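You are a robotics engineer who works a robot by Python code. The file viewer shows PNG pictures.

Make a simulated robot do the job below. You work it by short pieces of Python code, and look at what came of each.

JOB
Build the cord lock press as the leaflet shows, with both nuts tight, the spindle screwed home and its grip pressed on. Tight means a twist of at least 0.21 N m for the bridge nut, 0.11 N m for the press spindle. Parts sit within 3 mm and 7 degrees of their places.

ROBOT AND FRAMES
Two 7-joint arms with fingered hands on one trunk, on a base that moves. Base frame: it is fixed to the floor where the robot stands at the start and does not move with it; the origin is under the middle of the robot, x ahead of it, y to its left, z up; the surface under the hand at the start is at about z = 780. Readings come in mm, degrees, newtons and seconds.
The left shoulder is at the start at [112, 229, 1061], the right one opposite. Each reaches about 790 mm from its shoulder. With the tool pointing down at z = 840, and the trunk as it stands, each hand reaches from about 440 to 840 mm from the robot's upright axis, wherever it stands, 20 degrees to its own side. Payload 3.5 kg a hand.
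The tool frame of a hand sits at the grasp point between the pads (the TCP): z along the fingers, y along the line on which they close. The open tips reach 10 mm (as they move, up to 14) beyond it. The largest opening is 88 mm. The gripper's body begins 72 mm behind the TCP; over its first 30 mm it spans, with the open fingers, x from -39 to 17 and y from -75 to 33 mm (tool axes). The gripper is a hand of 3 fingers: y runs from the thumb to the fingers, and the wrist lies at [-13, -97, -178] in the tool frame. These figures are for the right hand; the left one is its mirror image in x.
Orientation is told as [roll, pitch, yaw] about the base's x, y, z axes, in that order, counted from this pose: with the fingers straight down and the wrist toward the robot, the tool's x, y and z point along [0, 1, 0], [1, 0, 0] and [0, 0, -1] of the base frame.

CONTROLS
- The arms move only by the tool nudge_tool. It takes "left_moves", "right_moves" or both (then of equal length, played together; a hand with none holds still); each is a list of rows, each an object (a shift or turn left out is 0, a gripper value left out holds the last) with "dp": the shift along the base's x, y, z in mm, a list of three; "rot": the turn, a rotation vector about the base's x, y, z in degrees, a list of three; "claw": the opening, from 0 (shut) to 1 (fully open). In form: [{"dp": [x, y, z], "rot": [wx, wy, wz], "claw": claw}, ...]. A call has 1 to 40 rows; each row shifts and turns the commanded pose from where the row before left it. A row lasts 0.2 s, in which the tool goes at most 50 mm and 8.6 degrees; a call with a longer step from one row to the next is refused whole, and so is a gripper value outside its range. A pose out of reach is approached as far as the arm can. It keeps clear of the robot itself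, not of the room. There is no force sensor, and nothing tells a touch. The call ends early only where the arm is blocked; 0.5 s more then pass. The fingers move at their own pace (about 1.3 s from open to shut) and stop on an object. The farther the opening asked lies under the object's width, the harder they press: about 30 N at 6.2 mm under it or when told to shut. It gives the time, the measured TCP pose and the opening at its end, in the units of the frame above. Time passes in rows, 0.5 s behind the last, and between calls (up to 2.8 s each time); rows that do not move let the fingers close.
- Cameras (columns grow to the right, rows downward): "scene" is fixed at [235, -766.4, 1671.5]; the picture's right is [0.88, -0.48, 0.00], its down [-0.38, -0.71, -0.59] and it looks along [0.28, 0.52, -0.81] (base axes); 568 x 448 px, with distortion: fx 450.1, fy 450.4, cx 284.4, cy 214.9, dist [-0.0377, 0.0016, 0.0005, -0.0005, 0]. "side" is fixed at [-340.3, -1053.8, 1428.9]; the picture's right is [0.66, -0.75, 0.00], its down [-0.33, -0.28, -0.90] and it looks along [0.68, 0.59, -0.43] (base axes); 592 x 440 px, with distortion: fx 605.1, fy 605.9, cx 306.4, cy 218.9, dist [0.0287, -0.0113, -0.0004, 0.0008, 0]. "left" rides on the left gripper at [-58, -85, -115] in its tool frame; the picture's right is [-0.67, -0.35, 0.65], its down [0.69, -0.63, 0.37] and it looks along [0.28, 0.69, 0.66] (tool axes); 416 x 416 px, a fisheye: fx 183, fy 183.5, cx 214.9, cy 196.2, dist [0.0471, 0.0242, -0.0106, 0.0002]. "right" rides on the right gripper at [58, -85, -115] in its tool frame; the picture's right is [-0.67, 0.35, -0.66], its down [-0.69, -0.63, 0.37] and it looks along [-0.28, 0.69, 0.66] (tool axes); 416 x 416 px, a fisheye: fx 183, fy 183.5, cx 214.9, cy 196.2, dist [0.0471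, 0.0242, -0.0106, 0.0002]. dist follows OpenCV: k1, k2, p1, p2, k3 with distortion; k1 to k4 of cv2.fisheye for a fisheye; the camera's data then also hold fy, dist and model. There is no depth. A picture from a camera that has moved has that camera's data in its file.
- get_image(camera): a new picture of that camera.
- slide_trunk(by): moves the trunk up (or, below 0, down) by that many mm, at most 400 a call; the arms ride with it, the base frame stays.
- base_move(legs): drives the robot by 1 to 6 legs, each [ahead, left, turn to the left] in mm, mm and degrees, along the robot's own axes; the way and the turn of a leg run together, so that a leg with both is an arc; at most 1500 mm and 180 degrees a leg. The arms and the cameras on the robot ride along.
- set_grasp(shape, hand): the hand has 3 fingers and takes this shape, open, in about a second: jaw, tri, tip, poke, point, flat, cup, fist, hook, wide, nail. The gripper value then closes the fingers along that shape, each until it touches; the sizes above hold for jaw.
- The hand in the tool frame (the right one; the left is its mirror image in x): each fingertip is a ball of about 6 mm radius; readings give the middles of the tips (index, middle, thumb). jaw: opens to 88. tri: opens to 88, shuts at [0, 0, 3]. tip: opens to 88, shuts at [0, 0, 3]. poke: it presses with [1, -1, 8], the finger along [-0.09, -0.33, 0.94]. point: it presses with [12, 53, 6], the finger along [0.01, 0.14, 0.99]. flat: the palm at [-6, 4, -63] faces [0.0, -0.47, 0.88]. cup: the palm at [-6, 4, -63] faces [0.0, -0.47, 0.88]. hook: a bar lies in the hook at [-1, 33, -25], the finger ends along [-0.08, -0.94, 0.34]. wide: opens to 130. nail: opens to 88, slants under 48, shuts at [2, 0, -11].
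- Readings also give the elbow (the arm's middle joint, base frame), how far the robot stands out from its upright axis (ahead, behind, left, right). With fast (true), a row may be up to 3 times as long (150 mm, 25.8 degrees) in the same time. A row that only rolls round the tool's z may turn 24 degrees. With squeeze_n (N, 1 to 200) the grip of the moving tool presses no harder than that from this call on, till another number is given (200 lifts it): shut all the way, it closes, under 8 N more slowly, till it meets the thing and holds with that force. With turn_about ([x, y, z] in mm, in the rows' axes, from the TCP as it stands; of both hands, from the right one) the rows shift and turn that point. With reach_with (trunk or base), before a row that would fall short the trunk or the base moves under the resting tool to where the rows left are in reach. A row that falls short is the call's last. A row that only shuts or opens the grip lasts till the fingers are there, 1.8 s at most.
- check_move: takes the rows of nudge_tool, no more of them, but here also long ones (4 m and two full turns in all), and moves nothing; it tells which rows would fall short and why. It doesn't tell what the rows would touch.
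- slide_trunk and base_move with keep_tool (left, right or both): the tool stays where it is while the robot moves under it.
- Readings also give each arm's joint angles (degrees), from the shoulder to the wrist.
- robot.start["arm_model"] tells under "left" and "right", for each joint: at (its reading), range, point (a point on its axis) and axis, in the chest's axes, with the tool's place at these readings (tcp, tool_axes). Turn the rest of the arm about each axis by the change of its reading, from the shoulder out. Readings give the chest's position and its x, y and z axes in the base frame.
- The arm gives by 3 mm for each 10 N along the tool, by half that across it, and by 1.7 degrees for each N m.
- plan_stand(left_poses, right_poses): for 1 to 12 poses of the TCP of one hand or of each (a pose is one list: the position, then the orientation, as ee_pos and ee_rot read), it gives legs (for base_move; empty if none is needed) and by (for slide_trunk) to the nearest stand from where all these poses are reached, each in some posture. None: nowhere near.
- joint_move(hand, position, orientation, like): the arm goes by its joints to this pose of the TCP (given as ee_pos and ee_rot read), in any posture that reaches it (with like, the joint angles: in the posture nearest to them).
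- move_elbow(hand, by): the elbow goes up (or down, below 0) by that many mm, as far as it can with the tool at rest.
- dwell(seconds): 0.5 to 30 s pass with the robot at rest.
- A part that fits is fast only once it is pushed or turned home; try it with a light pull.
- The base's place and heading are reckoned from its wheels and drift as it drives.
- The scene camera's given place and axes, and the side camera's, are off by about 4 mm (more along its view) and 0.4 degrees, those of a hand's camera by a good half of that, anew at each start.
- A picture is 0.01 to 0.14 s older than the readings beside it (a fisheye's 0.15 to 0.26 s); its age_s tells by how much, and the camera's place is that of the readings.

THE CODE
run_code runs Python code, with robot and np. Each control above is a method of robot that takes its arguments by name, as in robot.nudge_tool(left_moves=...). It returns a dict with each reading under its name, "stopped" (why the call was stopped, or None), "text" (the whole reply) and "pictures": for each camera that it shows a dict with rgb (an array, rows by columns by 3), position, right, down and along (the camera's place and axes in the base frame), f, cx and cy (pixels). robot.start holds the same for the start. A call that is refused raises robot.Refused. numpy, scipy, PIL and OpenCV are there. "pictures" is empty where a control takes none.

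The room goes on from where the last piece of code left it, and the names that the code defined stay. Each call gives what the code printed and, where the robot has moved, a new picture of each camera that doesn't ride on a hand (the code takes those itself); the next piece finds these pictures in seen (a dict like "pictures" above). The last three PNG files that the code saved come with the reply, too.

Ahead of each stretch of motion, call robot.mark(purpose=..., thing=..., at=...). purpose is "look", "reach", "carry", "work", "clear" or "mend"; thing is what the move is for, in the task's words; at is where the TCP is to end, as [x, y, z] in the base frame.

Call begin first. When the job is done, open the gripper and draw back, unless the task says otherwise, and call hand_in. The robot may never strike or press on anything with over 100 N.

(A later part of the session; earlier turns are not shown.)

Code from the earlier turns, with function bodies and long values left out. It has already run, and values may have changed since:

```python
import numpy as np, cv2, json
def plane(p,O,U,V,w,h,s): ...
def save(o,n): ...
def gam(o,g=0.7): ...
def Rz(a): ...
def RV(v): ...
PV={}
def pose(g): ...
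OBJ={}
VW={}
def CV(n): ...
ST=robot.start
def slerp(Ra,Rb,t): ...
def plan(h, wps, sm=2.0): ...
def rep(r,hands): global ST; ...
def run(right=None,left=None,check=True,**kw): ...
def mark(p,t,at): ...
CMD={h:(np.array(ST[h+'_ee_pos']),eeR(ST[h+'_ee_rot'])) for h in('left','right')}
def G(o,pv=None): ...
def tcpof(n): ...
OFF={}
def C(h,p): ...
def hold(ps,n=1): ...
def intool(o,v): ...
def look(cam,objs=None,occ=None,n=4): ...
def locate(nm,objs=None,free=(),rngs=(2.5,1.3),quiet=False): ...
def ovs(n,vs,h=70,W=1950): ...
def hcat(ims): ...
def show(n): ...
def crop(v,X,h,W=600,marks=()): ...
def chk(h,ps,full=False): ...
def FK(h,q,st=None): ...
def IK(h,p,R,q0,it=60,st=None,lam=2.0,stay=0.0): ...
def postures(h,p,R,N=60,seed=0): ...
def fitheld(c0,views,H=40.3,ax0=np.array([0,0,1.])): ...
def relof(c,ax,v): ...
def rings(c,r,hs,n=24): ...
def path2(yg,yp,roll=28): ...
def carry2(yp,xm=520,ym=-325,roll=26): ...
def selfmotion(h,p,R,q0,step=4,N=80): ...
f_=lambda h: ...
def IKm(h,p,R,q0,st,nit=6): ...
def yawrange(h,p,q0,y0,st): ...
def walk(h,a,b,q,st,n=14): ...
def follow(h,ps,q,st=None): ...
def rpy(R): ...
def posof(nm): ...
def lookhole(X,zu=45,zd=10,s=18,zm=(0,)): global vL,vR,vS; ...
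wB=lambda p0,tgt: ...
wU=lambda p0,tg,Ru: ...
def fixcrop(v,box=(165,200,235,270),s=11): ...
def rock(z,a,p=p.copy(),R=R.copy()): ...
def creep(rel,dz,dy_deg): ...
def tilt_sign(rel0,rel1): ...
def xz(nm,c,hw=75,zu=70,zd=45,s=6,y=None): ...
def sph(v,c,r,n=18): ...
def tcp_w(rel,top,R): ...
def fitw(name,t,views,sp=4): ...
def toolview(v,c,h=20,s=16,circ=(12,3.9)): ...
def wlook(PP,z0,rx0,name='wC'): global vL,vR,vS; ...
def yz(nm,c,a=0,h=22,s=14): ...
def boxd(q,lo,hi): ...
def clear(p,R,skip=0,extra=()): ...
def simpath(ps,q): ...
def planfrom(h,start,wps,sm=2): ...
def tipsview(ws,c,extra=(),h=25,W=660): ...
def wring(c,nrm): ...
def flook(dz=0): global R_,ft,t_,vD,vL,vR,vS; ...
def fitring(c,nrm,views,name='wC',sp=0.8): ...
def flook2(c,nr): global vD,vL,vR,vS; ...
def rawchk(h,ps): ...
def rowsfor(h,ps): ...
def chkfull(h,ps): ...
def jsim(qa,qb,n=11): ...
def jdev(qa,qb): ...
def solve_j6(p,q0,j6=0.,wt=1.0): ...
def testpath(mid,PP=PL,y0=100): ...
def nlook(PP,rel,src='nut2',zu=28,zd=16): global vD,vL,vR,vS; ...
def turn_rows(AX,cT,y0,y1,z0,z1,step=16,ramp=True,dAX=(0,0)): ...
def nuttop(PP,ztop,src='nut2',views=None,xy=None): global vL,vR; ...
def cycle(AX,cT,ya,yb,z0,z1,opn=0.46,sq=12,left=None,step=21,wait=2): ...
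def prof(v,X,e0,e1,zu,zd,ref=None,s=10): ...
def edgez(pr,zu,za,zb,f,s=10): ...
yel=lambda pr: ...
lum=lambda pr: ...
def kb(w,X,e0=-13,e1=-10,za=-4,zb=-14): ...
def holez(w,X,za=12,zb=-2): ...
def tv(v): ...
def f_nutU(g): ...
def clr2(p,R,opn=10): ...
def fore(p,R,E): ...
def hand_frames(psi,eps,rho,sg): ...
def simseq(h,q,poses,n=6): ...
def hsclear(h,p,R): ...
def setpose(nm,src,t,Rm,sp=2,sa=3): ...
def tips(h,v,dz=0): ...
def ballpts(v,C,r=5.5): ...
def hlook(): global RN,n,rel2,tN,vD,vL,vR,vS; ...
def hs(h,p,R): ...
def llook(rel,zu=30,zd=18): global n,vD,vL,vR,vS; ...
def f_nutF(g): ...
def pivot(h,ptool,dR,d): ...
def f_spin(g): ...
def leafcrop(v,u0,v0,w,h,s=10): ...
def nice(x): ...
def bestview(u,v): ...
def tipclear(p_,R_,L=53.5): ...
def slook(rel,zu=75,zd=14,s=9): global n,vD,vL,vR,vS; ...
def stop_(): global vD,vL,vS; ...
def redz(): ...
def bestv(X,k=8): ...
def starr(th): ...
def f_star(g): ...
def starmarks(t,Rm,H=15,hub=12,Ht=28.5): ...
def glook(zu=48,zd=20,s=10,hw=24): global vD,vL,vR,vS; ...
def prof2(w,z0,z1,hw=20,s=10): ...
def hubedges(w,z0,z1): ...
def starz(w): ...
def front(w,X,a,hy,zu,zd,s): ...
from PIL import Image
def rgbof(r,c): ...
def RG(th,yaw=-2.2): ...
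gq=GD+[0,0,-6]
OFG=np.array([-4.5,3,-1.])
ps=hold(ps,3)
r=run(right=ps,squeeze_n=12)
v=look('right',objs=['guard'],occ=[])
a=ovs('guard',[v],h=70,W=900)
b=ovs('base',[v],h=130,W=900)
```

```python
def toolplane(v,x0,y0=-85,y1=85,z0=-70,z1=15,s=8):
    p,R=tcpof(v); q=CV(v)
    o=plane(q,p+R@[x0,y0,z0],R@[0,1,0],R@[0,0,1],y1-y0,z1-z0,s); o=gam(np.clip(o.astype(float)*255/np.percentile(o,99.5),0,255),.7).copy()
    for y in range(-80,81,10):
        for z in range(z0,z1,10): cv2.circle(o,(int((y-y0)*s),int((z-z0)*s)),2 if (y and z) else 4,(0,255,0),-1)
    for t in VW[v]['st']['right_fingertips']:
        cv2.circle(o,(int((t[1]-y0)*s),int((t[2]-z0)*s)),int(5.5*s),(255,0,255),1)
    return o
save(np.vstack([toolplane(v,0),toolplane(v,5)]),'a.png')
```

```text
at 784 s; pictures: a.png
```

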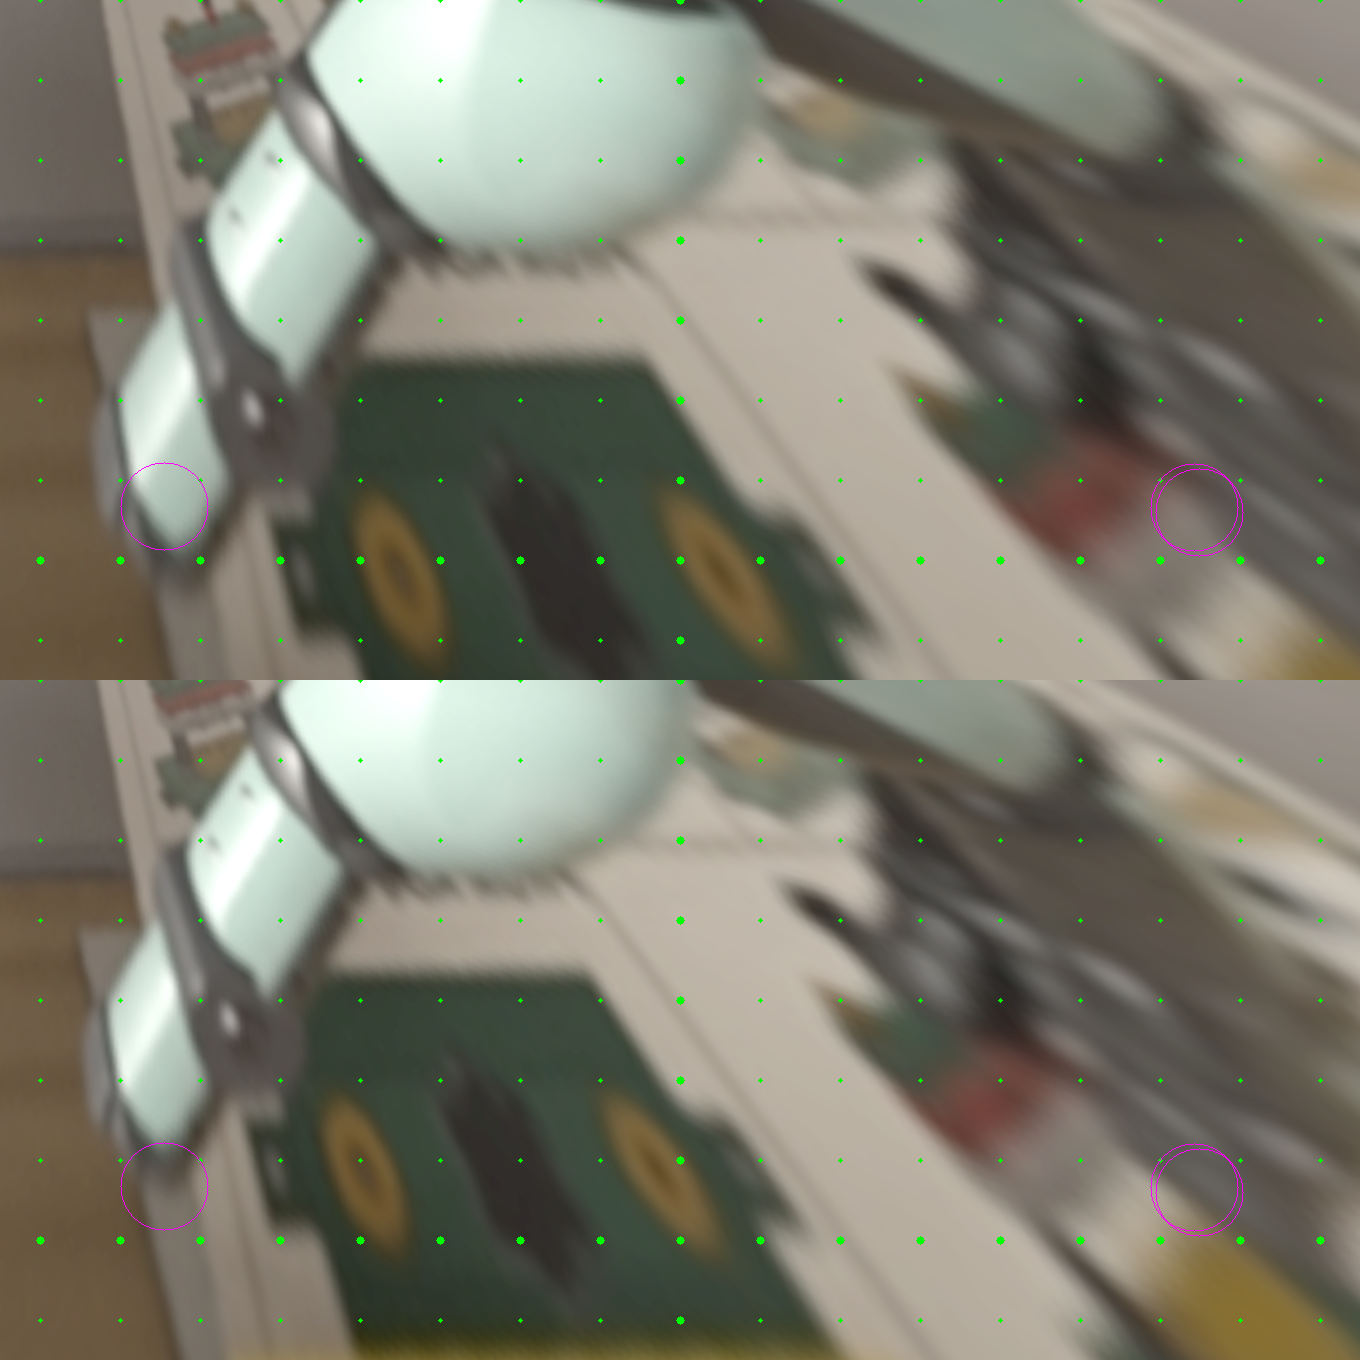

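```python
RGg=RG(32)@Rz(-1.8)
relc=np.array([-0.6,1.0,-4.0])
pg=gq-RGg@relc
o_p,o_R=OFF['right']
print(pg,o_p)
pcmd=pg-o_p; Rcmd=o_R.T@RGg
ps=hold(plan('right',[(pcmd-RGg[:,2]*14,Rcmd,12,0.87),(pcmd,Rcmd,6)],sm=1.0),3)
print(len(ps),chkfull('right',ps)[:60])
r=run(right=ps)
v=look('right',objs=['base','guard','brP'],occ=[]); locate(v); vG1=v
t_,R_=intool('guard',v); print('bar centre in tool',t_-6*R_[:,2],'dir',R_[:,1])
vD=look('side'); vS=look('scene')
C=tips('right',v,-2)
save(hcat([crop(v,gq,75,900,marks=[ballpts(v,C,5)]),crop(vD,gq,75,900,marks=[ballpts(vD,C,5)])]),'a.png')
save(ovs('guard',[v,vD],h=70,W=1800),'b.png')
```

```text
[ 676.81 -456.2   841.96] [-2.46  3.22 -0.26]
10 every row is in reach
right fingertips at the last pose, as 
t 786.1 right [674.7, -456.7, 842.5] [-31.5, 1.0, 89.2] err [-4.57  2.72  0.27] [-0.16  0.37  0.03] w 113.1 [[5.7, 62.1, -4.6], [-9.4, 63.0, -4.4], [0.9, -62.7, -5.7]]
{'right648': (292, 0.47)}
right648 res [ 1.17  1.95  0.69  0.03 -0.22  0.16] true [ 676.8  -455.21  843.03] off [-2.46  4.21  0.8 ] [-0.15  0.14  0.16]
bar centre in tool [-0.03  0.03 -3.07] dir [-0.03  1.   -0.  ]
at 786 s; pictures: scene, side, a.png, b.png
```

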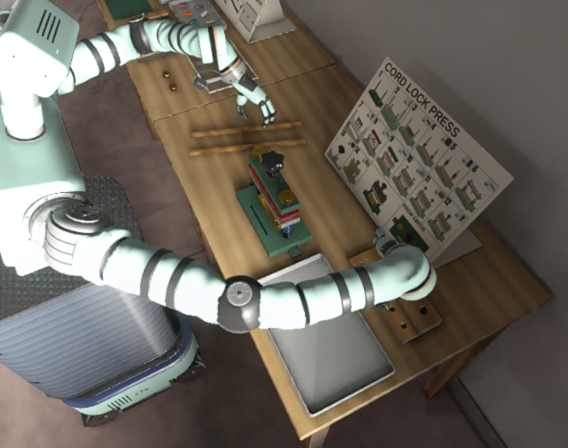

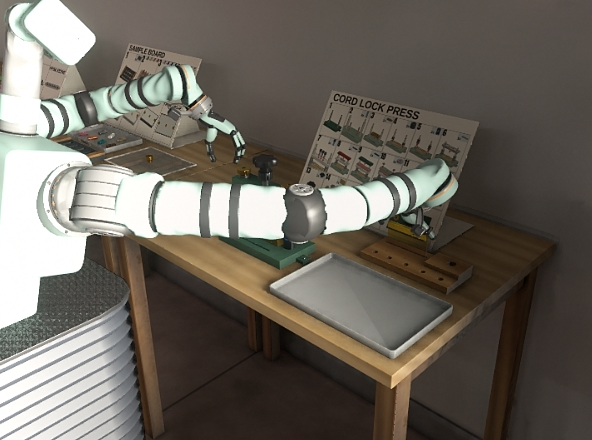

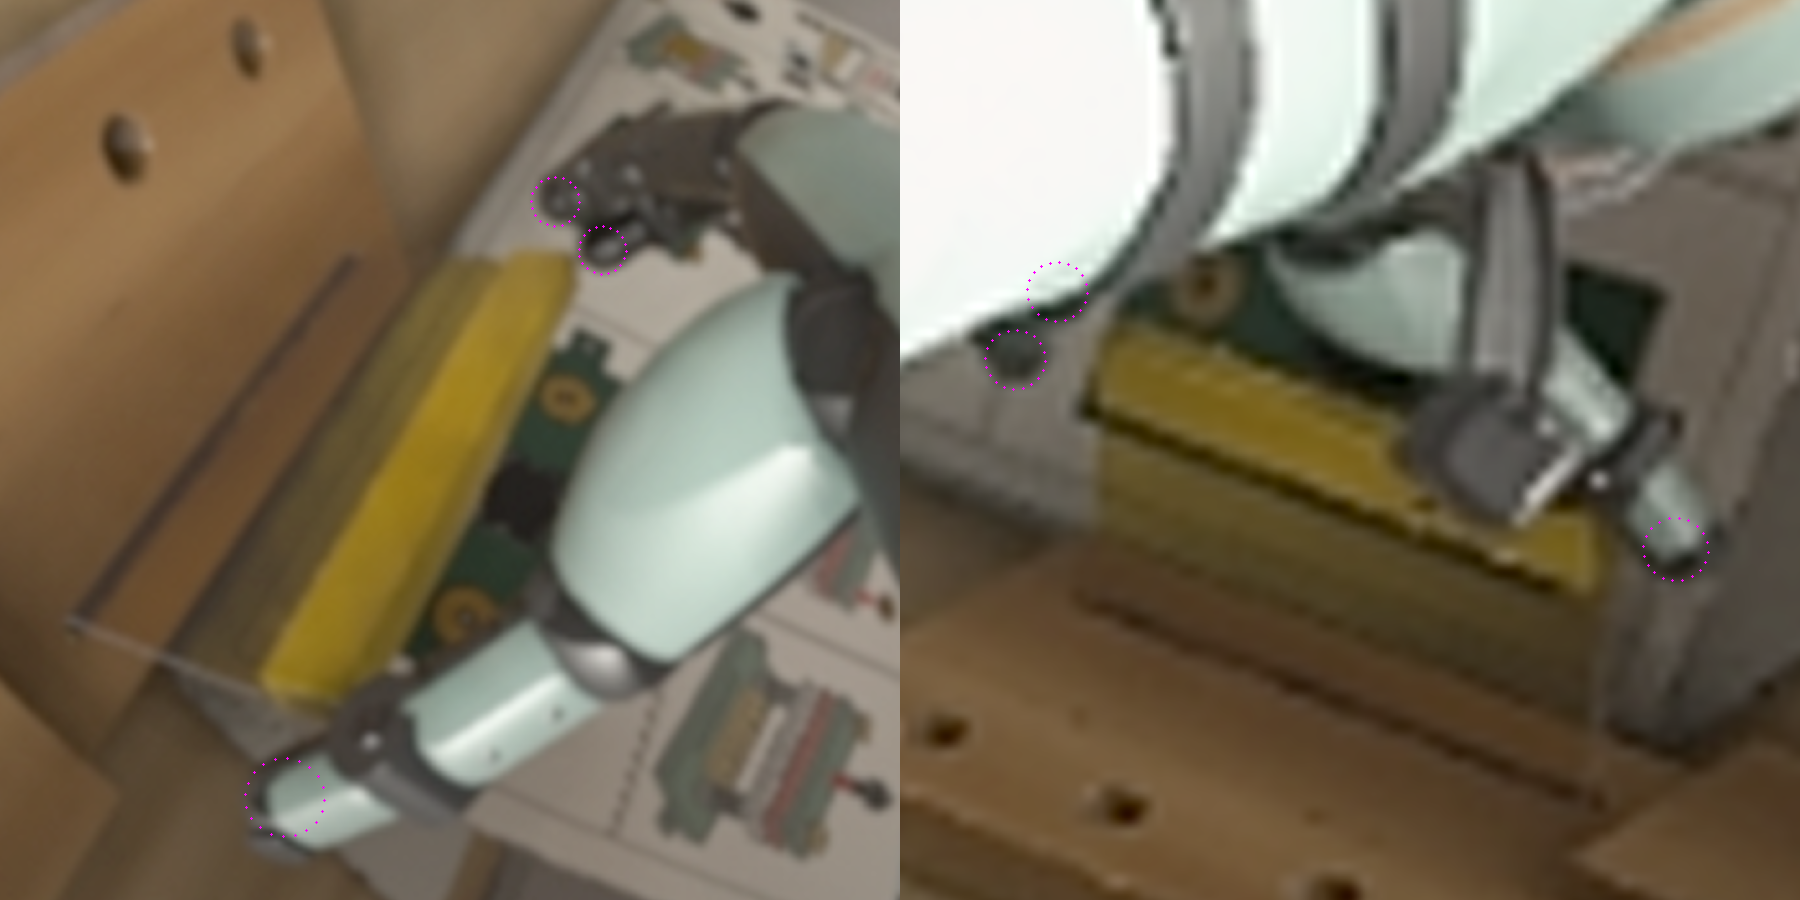

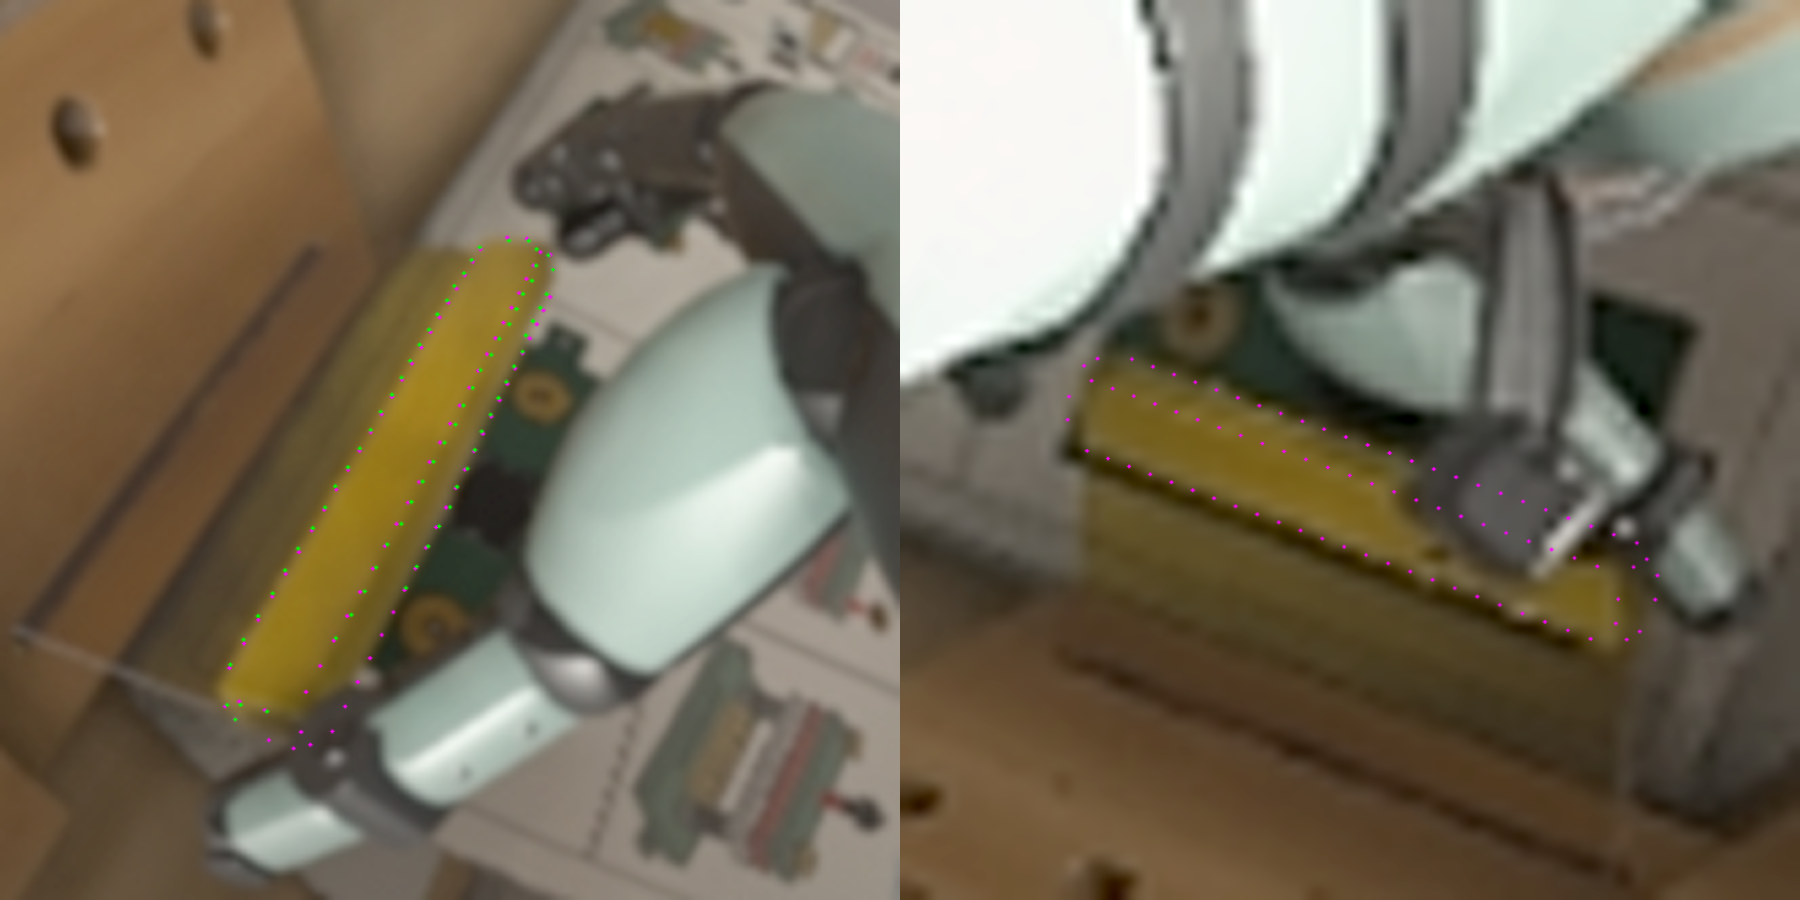

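```python
p0,Rc=CMD['right']
p1=p0+RGg@np.array([0.2,-0.5,0.9])
r=run(right=[[p1,Rc,None],[p1,Rc,0.0],[p1,Rc,None],[p1,Rc,None]],squeeze_n=10)
v=look('right',objs=['base','brP'],occ=[]); vG2=v
VW[v]['objs']=['base','guard','brP']; locate(v)
t_,R_=intool('guard',v); print('bar centre in tool',t_-6*R_[:,2],'dir',R_[:,1])
vD=look('side')
C=tips('right',v,-2)
save(hcat([crop(v,gq,75,900,marks=[ballpts(v,C,5)]),crop(vD,gq,75,900,marks=[ballpts(vD,C,5)])]),'a.png')
save(ovs('guard',[v,vD],h=70,W=1800),'b.png')
```

```text
t 788.0 right [673.8, -459.1, 840.8] [-31.5, 1.1, 89.5] err [-5.77  0.84 -0.57] [-0.27  0.37  0.33] w 93.0 [[6.8, 45.1, 3.4], [-10.1, 54.0, 0.8], [-1.4, -53.3, -1.0]]
{'right651': (249, 0.53)}
right651 res [ 0.84  1.46  0.87  0.09 -0.17  0.12] true [ 675.34 -457.9   841.92] off [-4.23  2.04  0.55] [-0.2   0.25  0.45]
bar centre in tool [-1.86  2.71 -3.3 ] dir [-0.04  1.    0.  ]
at 788 s; pictures: scene, side, a.png, b.png
```

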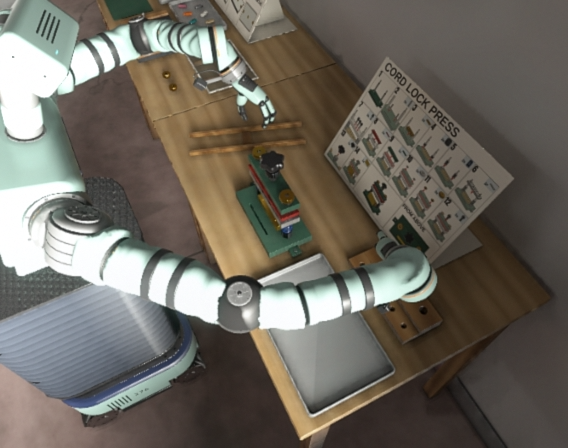

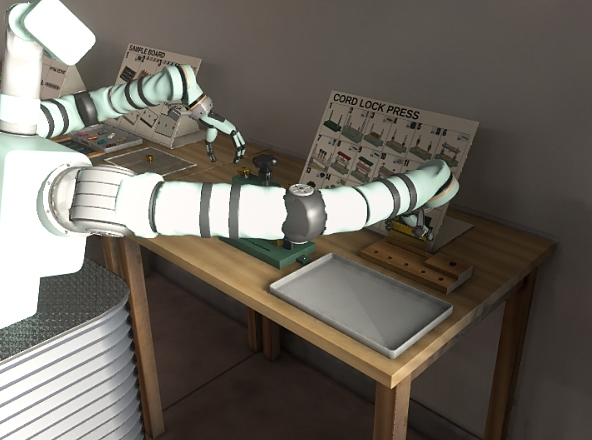

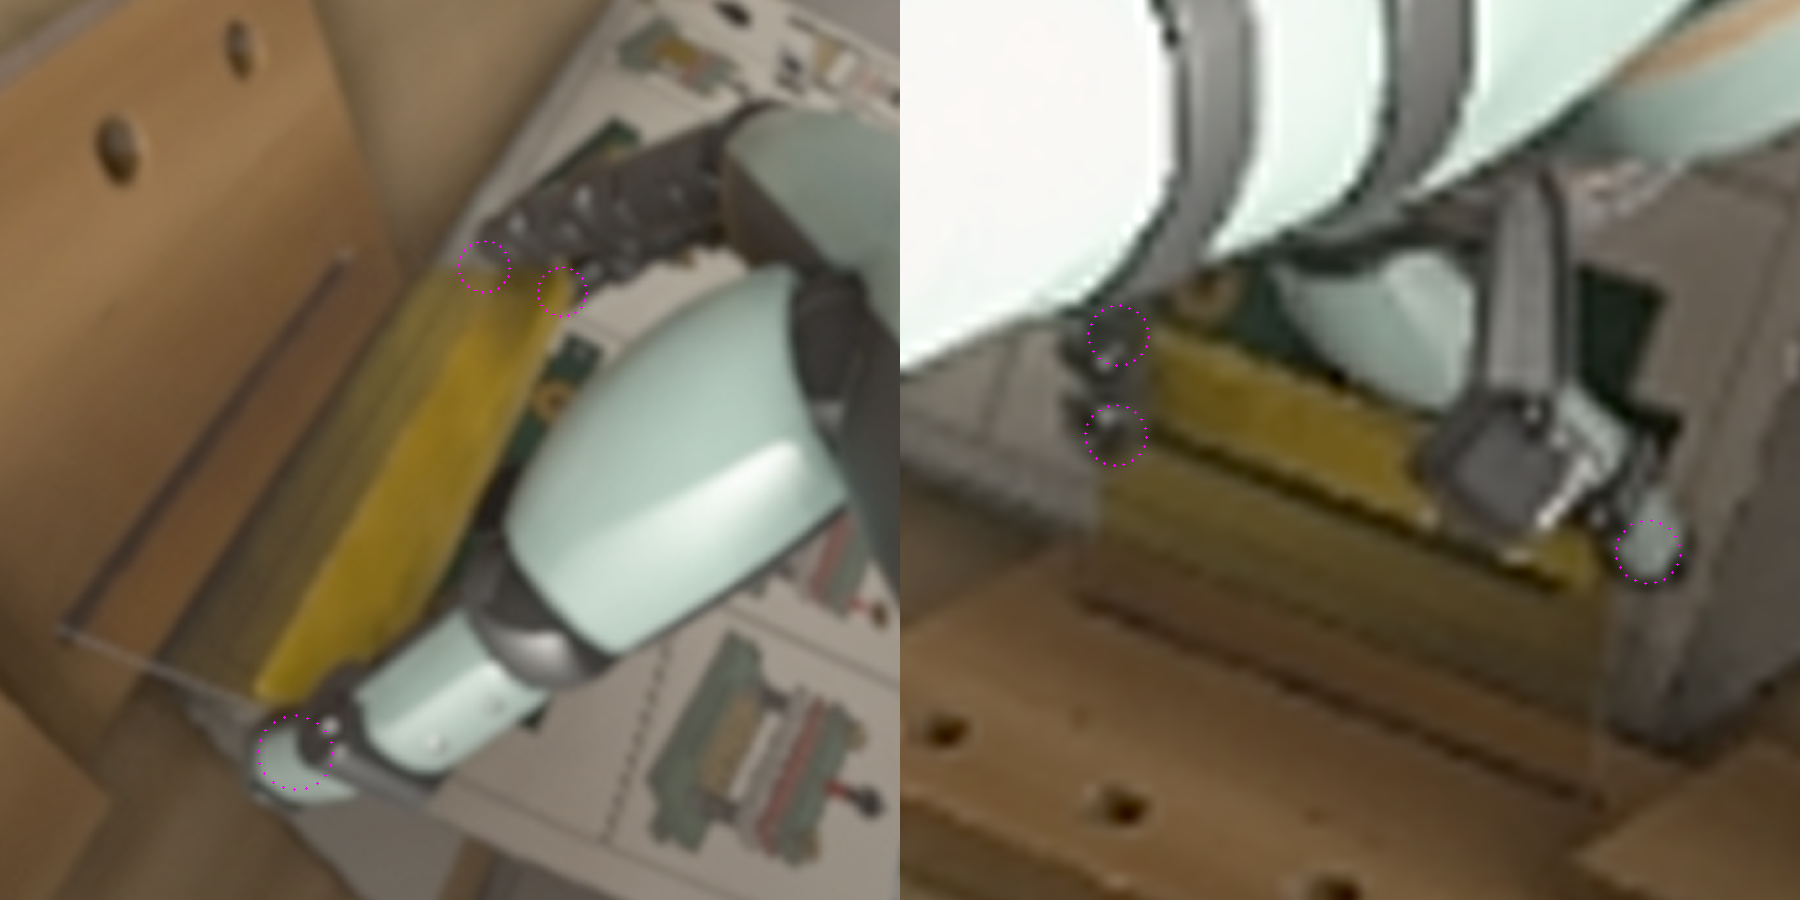

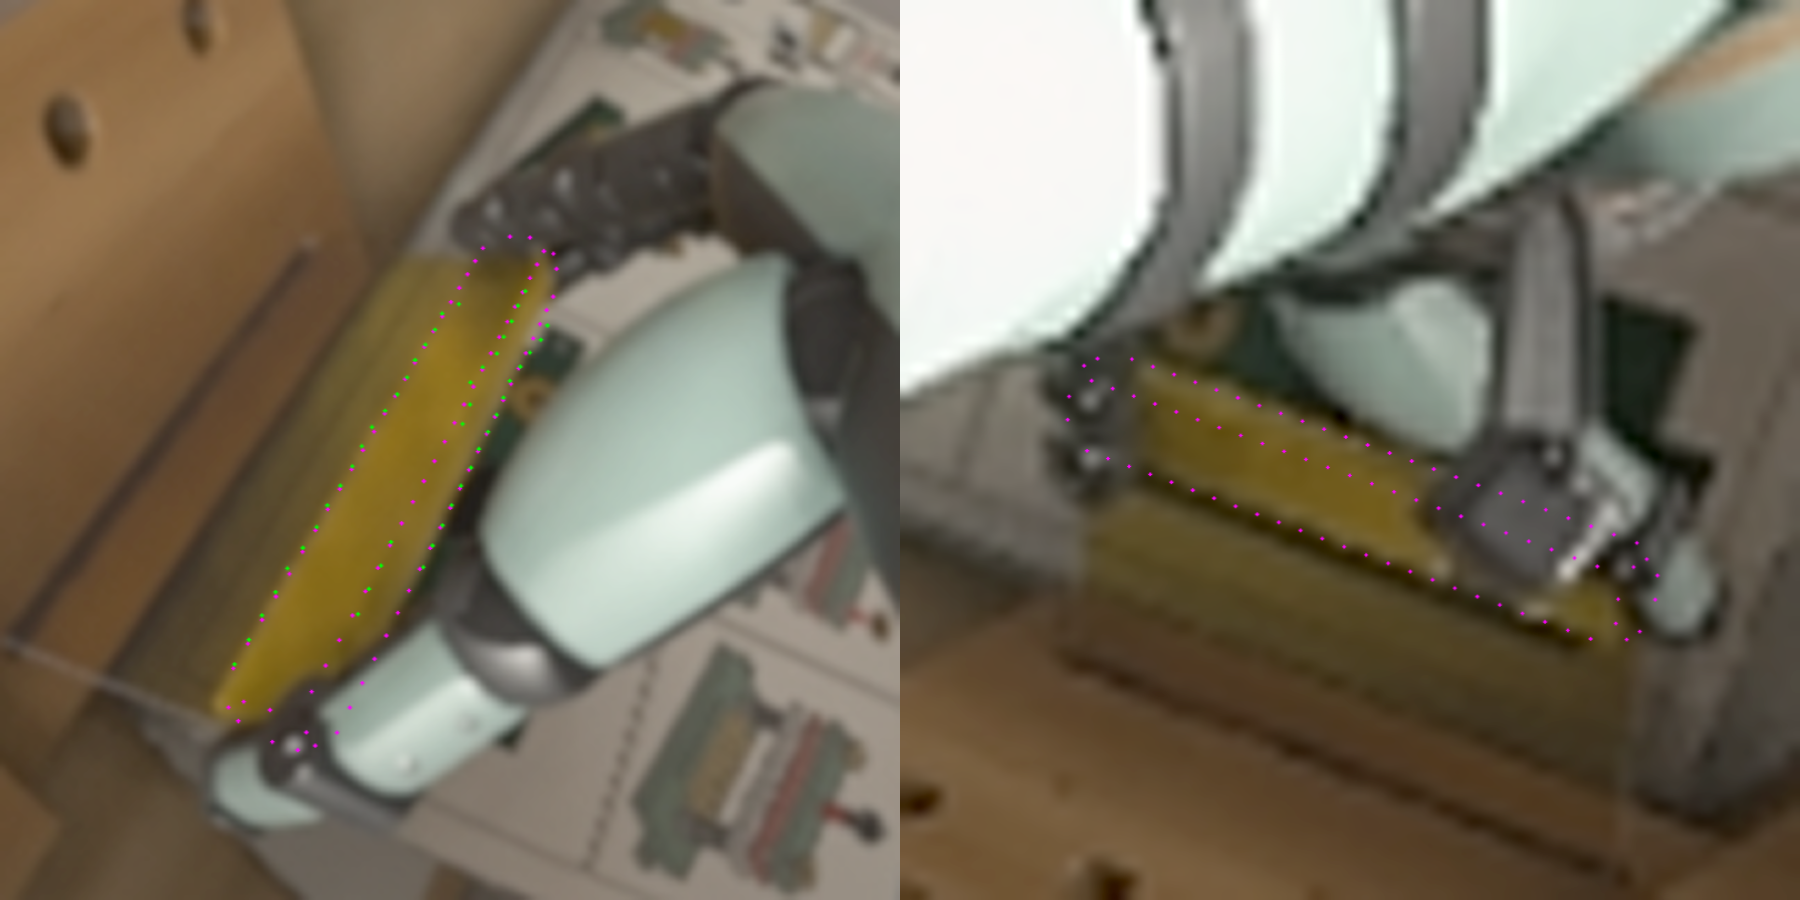

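```python
r=robot.get_image(camera='right'); print(r['text'][:900])
for w in (vG1,vG2): print(VW[w]['st']['right_ee_pos'],VW[w]['st']['right_fingertips'])
X=gq+Rz(-2.2)@[0,50,0]
v=look('right',objs=['base','guard','brP'],occ=[]); locate(v)
save(hcat([crop(w,X,28,640) for w in (vG1,vG2,v)]),'a.png')
X=gq+Rz(-2.2)@[0,-50,0]
save(hcat([crop(w,X,28,640) for w in (vG1,vG2,v)]),'b.png')
```

```text
taken
[674.7, -456.7, 842.5] [[5.7, 62.1, -4.6], [-9.4, 63.0, -4.4], [0.9, -62.7, -5.7]]
[673.8, -459.1, 840.8] [[6.8, 45.1, 3.4], [-10.1, 54.0, 0.8], [-1.4, -53.3, -1.0]]
{'right653': (244, 0.44)}
right653 res [ 0.87  1.47  0.88  0.06 -0.15  0.12] true [ 675.38 -457.88  841.93] off [-4.19  2.06  0.57] [-0.23  0.27  0.45]
at 788 s; pictures: a.png, b.png
```

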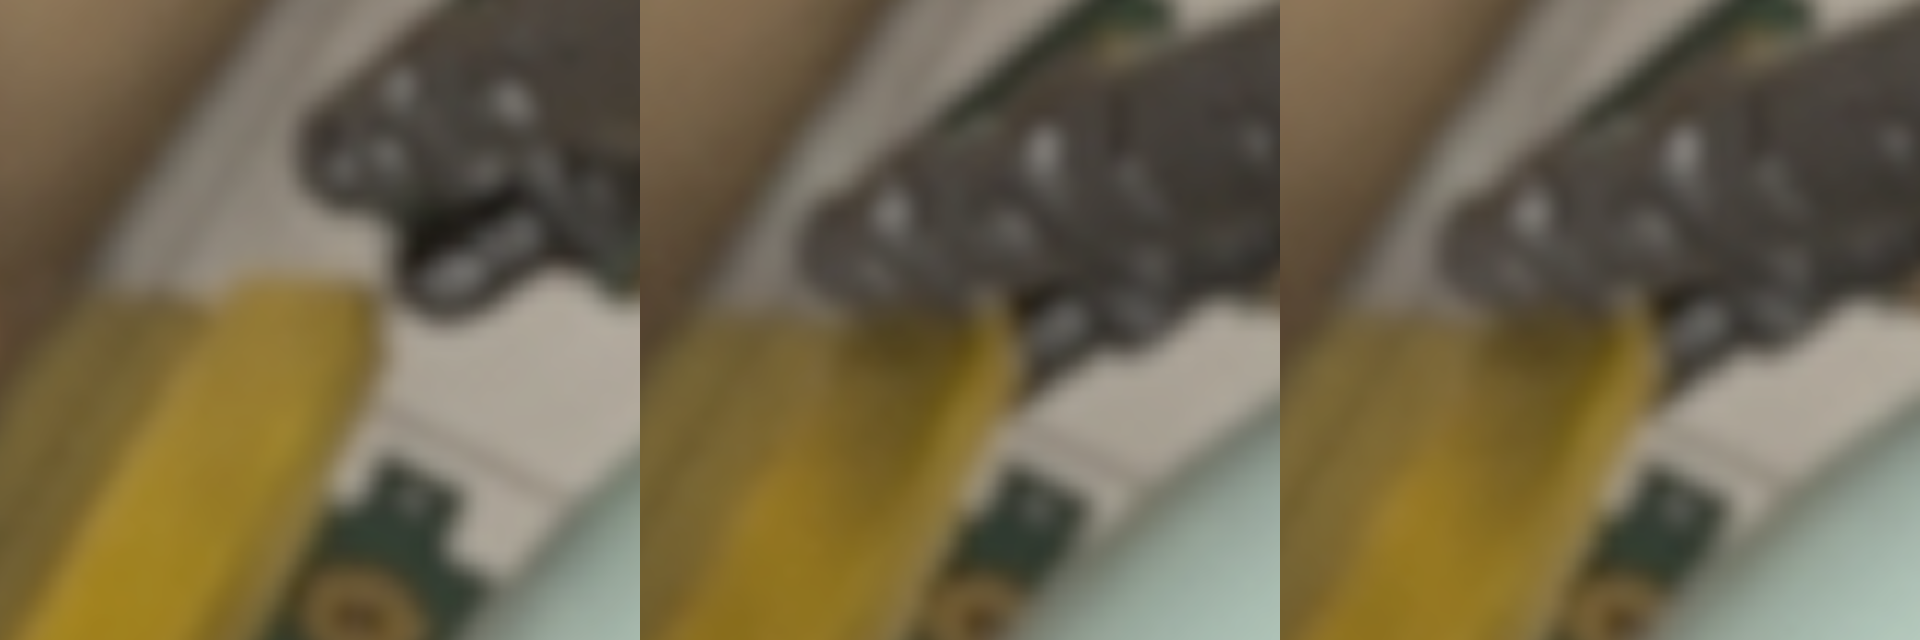

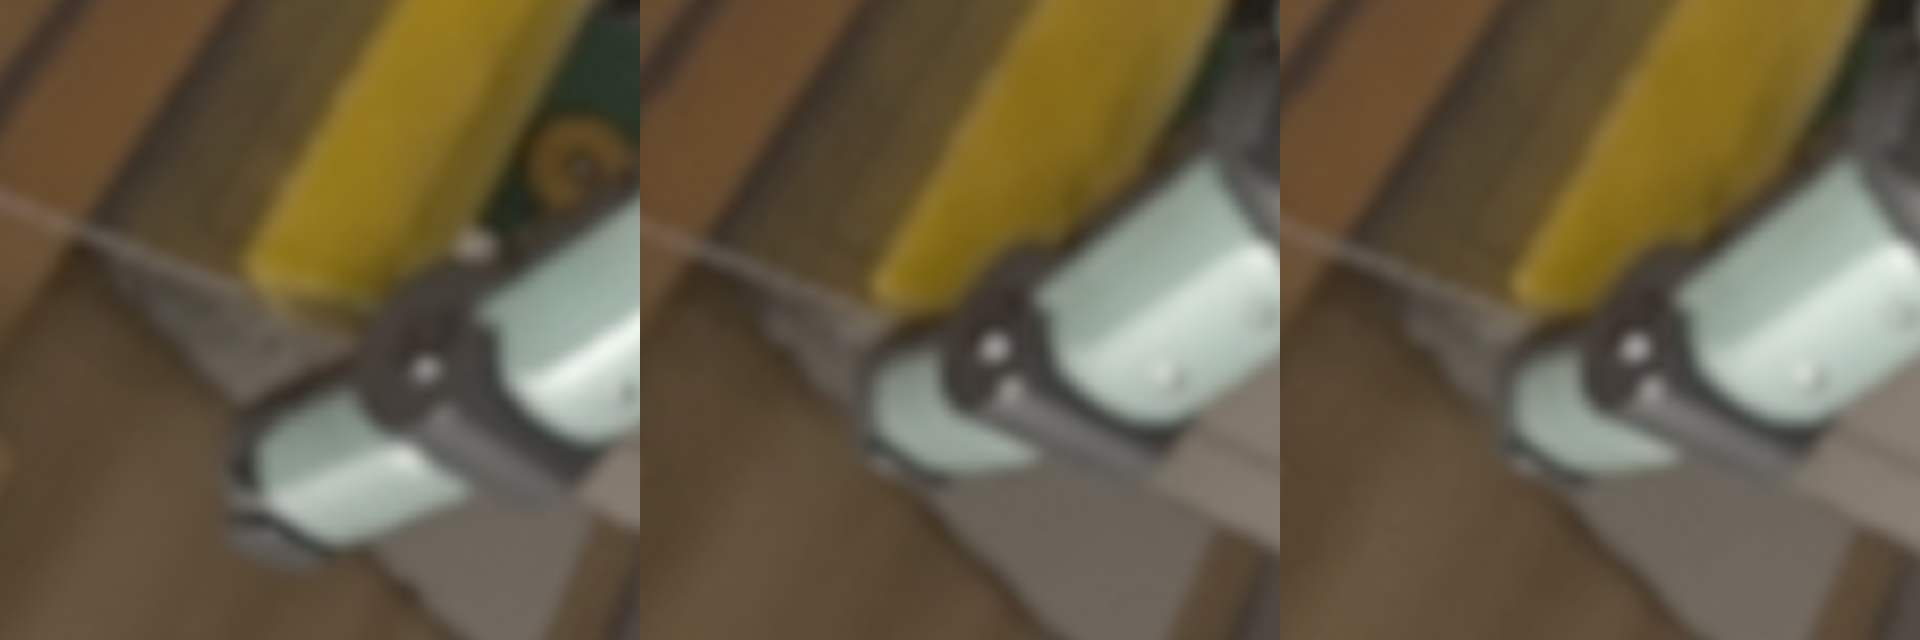

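```python
o_p=np.array([-2.46,4.0,0.6]); o_R=RV([-0.15,0.14,0.16])
RGg=RG(32)@Rz(-5.8); relc=np.array([-3.8,0.5,-3.5])
pg=gq-RGg@relc; pcmd=pg-o_p; Rcmd=o_R.T@RGg
p0,Rc=CMD['right']; print(pcmd-p0)
mark('mend','guard',pcmd.round(0).tolist())
ps=[[p0,Rc,0.84],[(p0+pcmd)/2,slerp(Rc,Rcmd,.5),None],[pcmd,Rcmd,None]]
r=run(right=hold(ps,2))
v=look('right',objs=['base','guard','brP'],occ=[]); locate(v); vG3=v
t_,R_=intool('guard',v); print('bar centre in tool',t_-6*R_[:,2],'dir',R_[:,1])
vD=look('side')
C=tips('right',v,-3)
t_,R_=pose(G('guard'))
for c in C: print((R_.T@(c-t_)+[0,0,6]).round(1))
save(hcat([crop(v,gq,75,900,marks=[ballpts(v,C,4.5)]),crop(vD,gq,75,900,marks=[ballpts(vD,C,4.5)])]),'a.png')
save(ovs('guard',[v,vD],h=70,W=1800),'b.png')
```

```text
[-3.24 -0.01 -1.25]
t 790.1 right [672.8, -457.7, 839.8] [-31.8, 3.0, 92.8] err [-3.53  2.25 -0.31] [-0.08  0.21  0.23] w 110.7 [[5.2, 59.9, -3.6], [-9.9, 62.1, -2.9], [0.5, -60.6, -5.7]]
{'right654': (301, 0.54)}
right654 res [ 0.09  1.18 -0.43  0.11 -0.1  -0.05] true [ 673.37 -456.91  838.86] off [-2.96  3.04 -1.25] [0.09 0.21 0.18]
bar centre in tool [-5.26  1.37 -4.83] dir [-0.1  1.   0. ]
[-14.8  57.2  -6.9]
[-1.9 60.9  0.4]
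[ -1.5 -62.2   3.3]
at 790 s; pictures: scene, side, a.png, b.png
```

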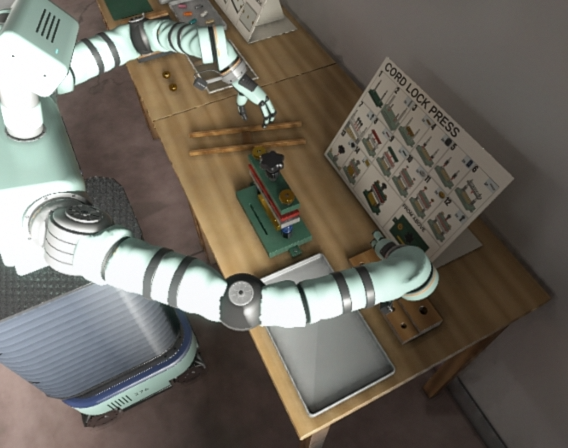

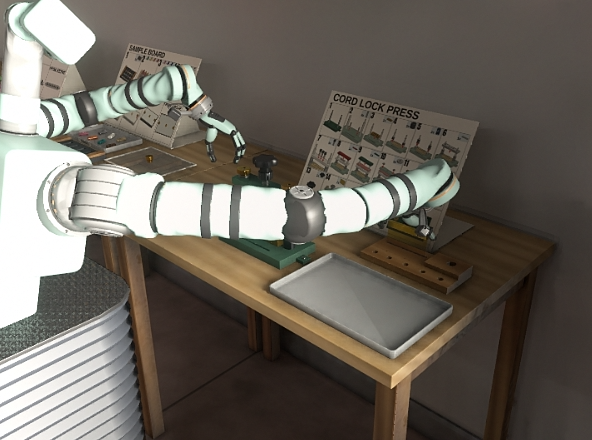

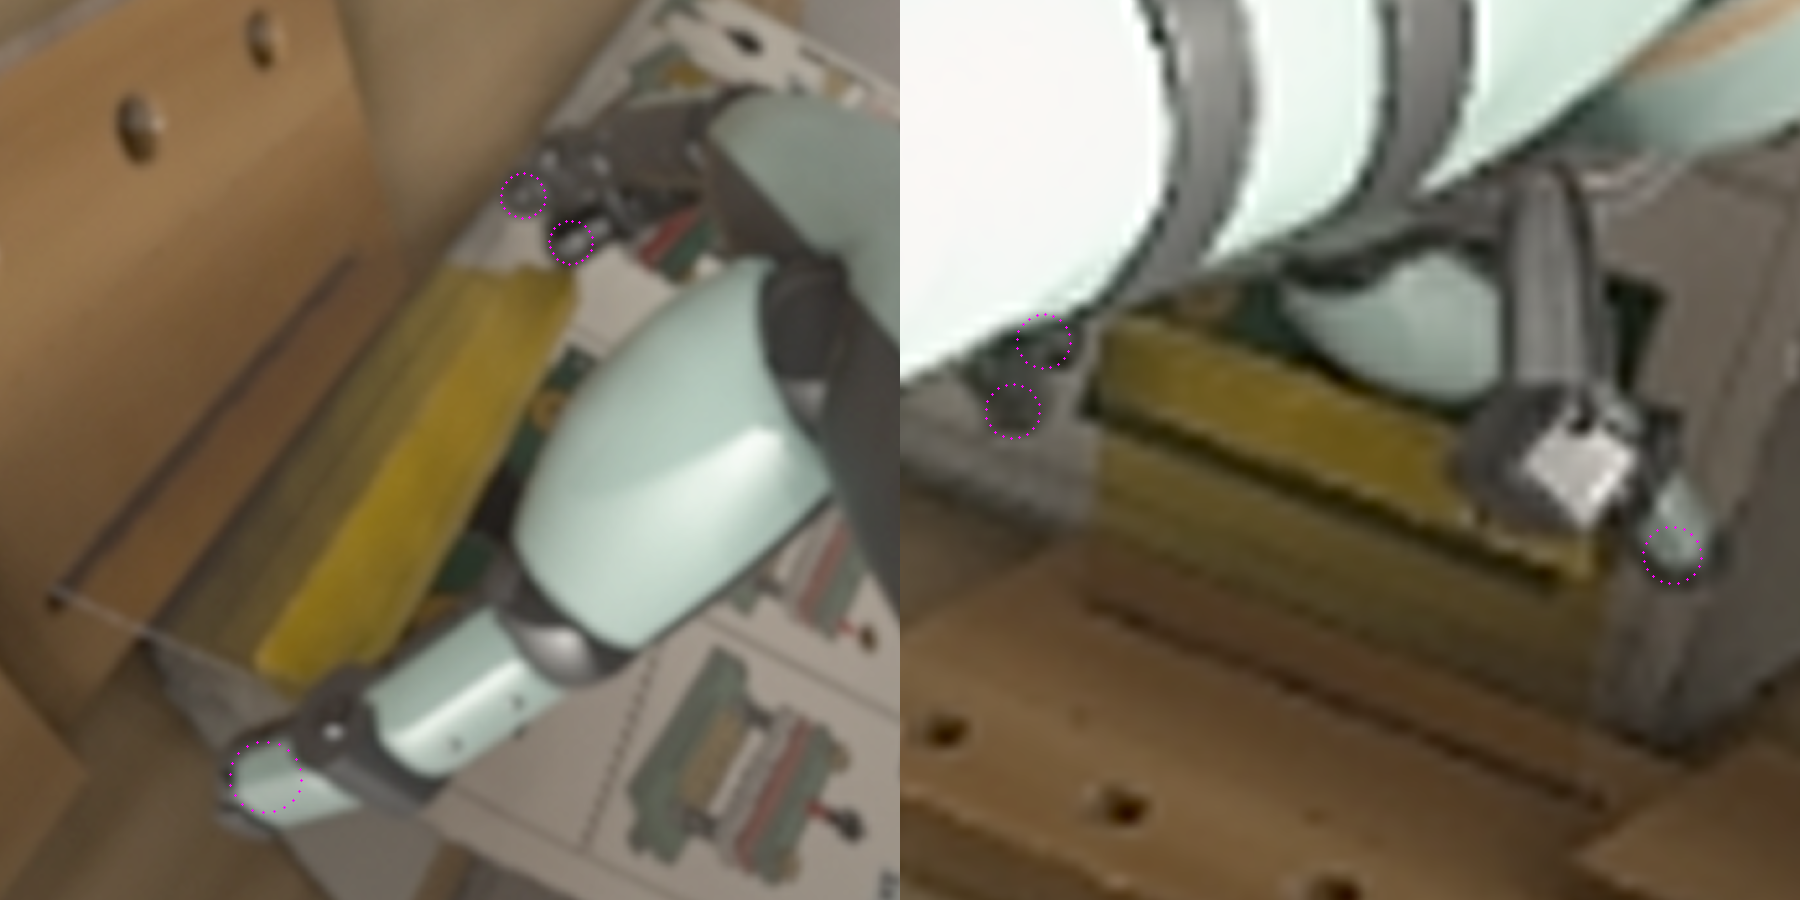

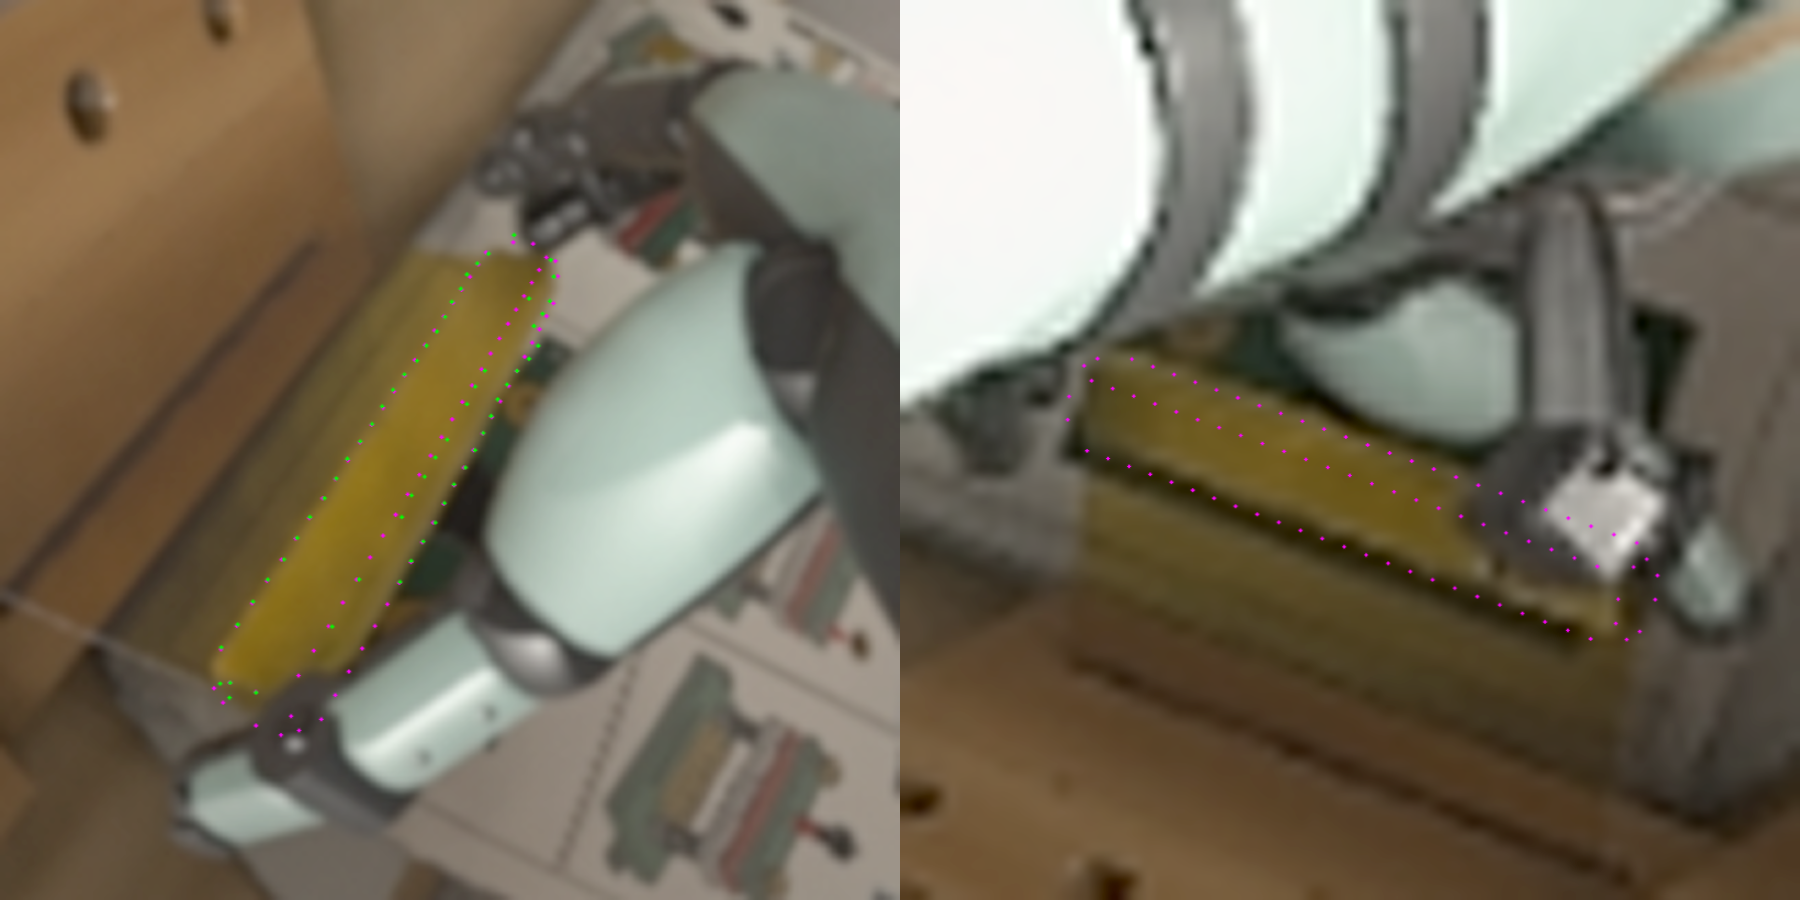

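```python
p0,Rc=CMD['right']
p1=p0+np.array([0,0.3,1.2])
r=run(right=[[p1,Rc,None],[p1,Rc,0.69],[p1,Rc,None],[p1,Rc,None]],squeeze_n=10)
v=look('right',objs=['base','guard','brP'],occ=[]); locate(v); vG4=v
t_,R_=intool('guard',v); print('bar centre in tool',t_-6*R_[:,2],'dir',R_[:,1])
vD=look('side')
C=tips('right',v,-3)
t_,R_=pose(G('guard'))
for c in C: print((R_.T@(c-t_)+[0,0,6]).round(1))
save(hcat([crop(v,gq,75,900,marks=[ballpts(v,C,4.5)]),crop(vD,gq,75,900,marks=[ballpts(vD,C,4.5)])]),'a.png')
save(ovs('guard',[v,vD],h=70,W=1800),'b.png')
```

```text
t 792.2 right [671.4, -457.2, 841.4] [-31.7, 2.9, 92.8] err [-4.93  2.45  0.09] [0.01 0.32 0.23] w 91.1 [[5.3, 40.4, 4.8], [-9.8, 56.1, 0.6], [0.0, -50.7, 0.3]]
{'right656': (284, 0.36)}
right656 res [ 0.14  1.17  0.41  0.22  0.04 -0.1 ] true [ 672.38 -456.43  841.5 ] off [-3.95  3.22  0.19] [0.2  0.35 0.12]
bar centre in tool [-4.67  0.98 -2.07] dir [-0.1  1.   0. ]
[ -9.8  38.3 -10.4]
[-0.6 55.4  0.4]
[  0.1 -51.9   0.5]
at 792 s; pictures: scene, side, a.png, b.png
```

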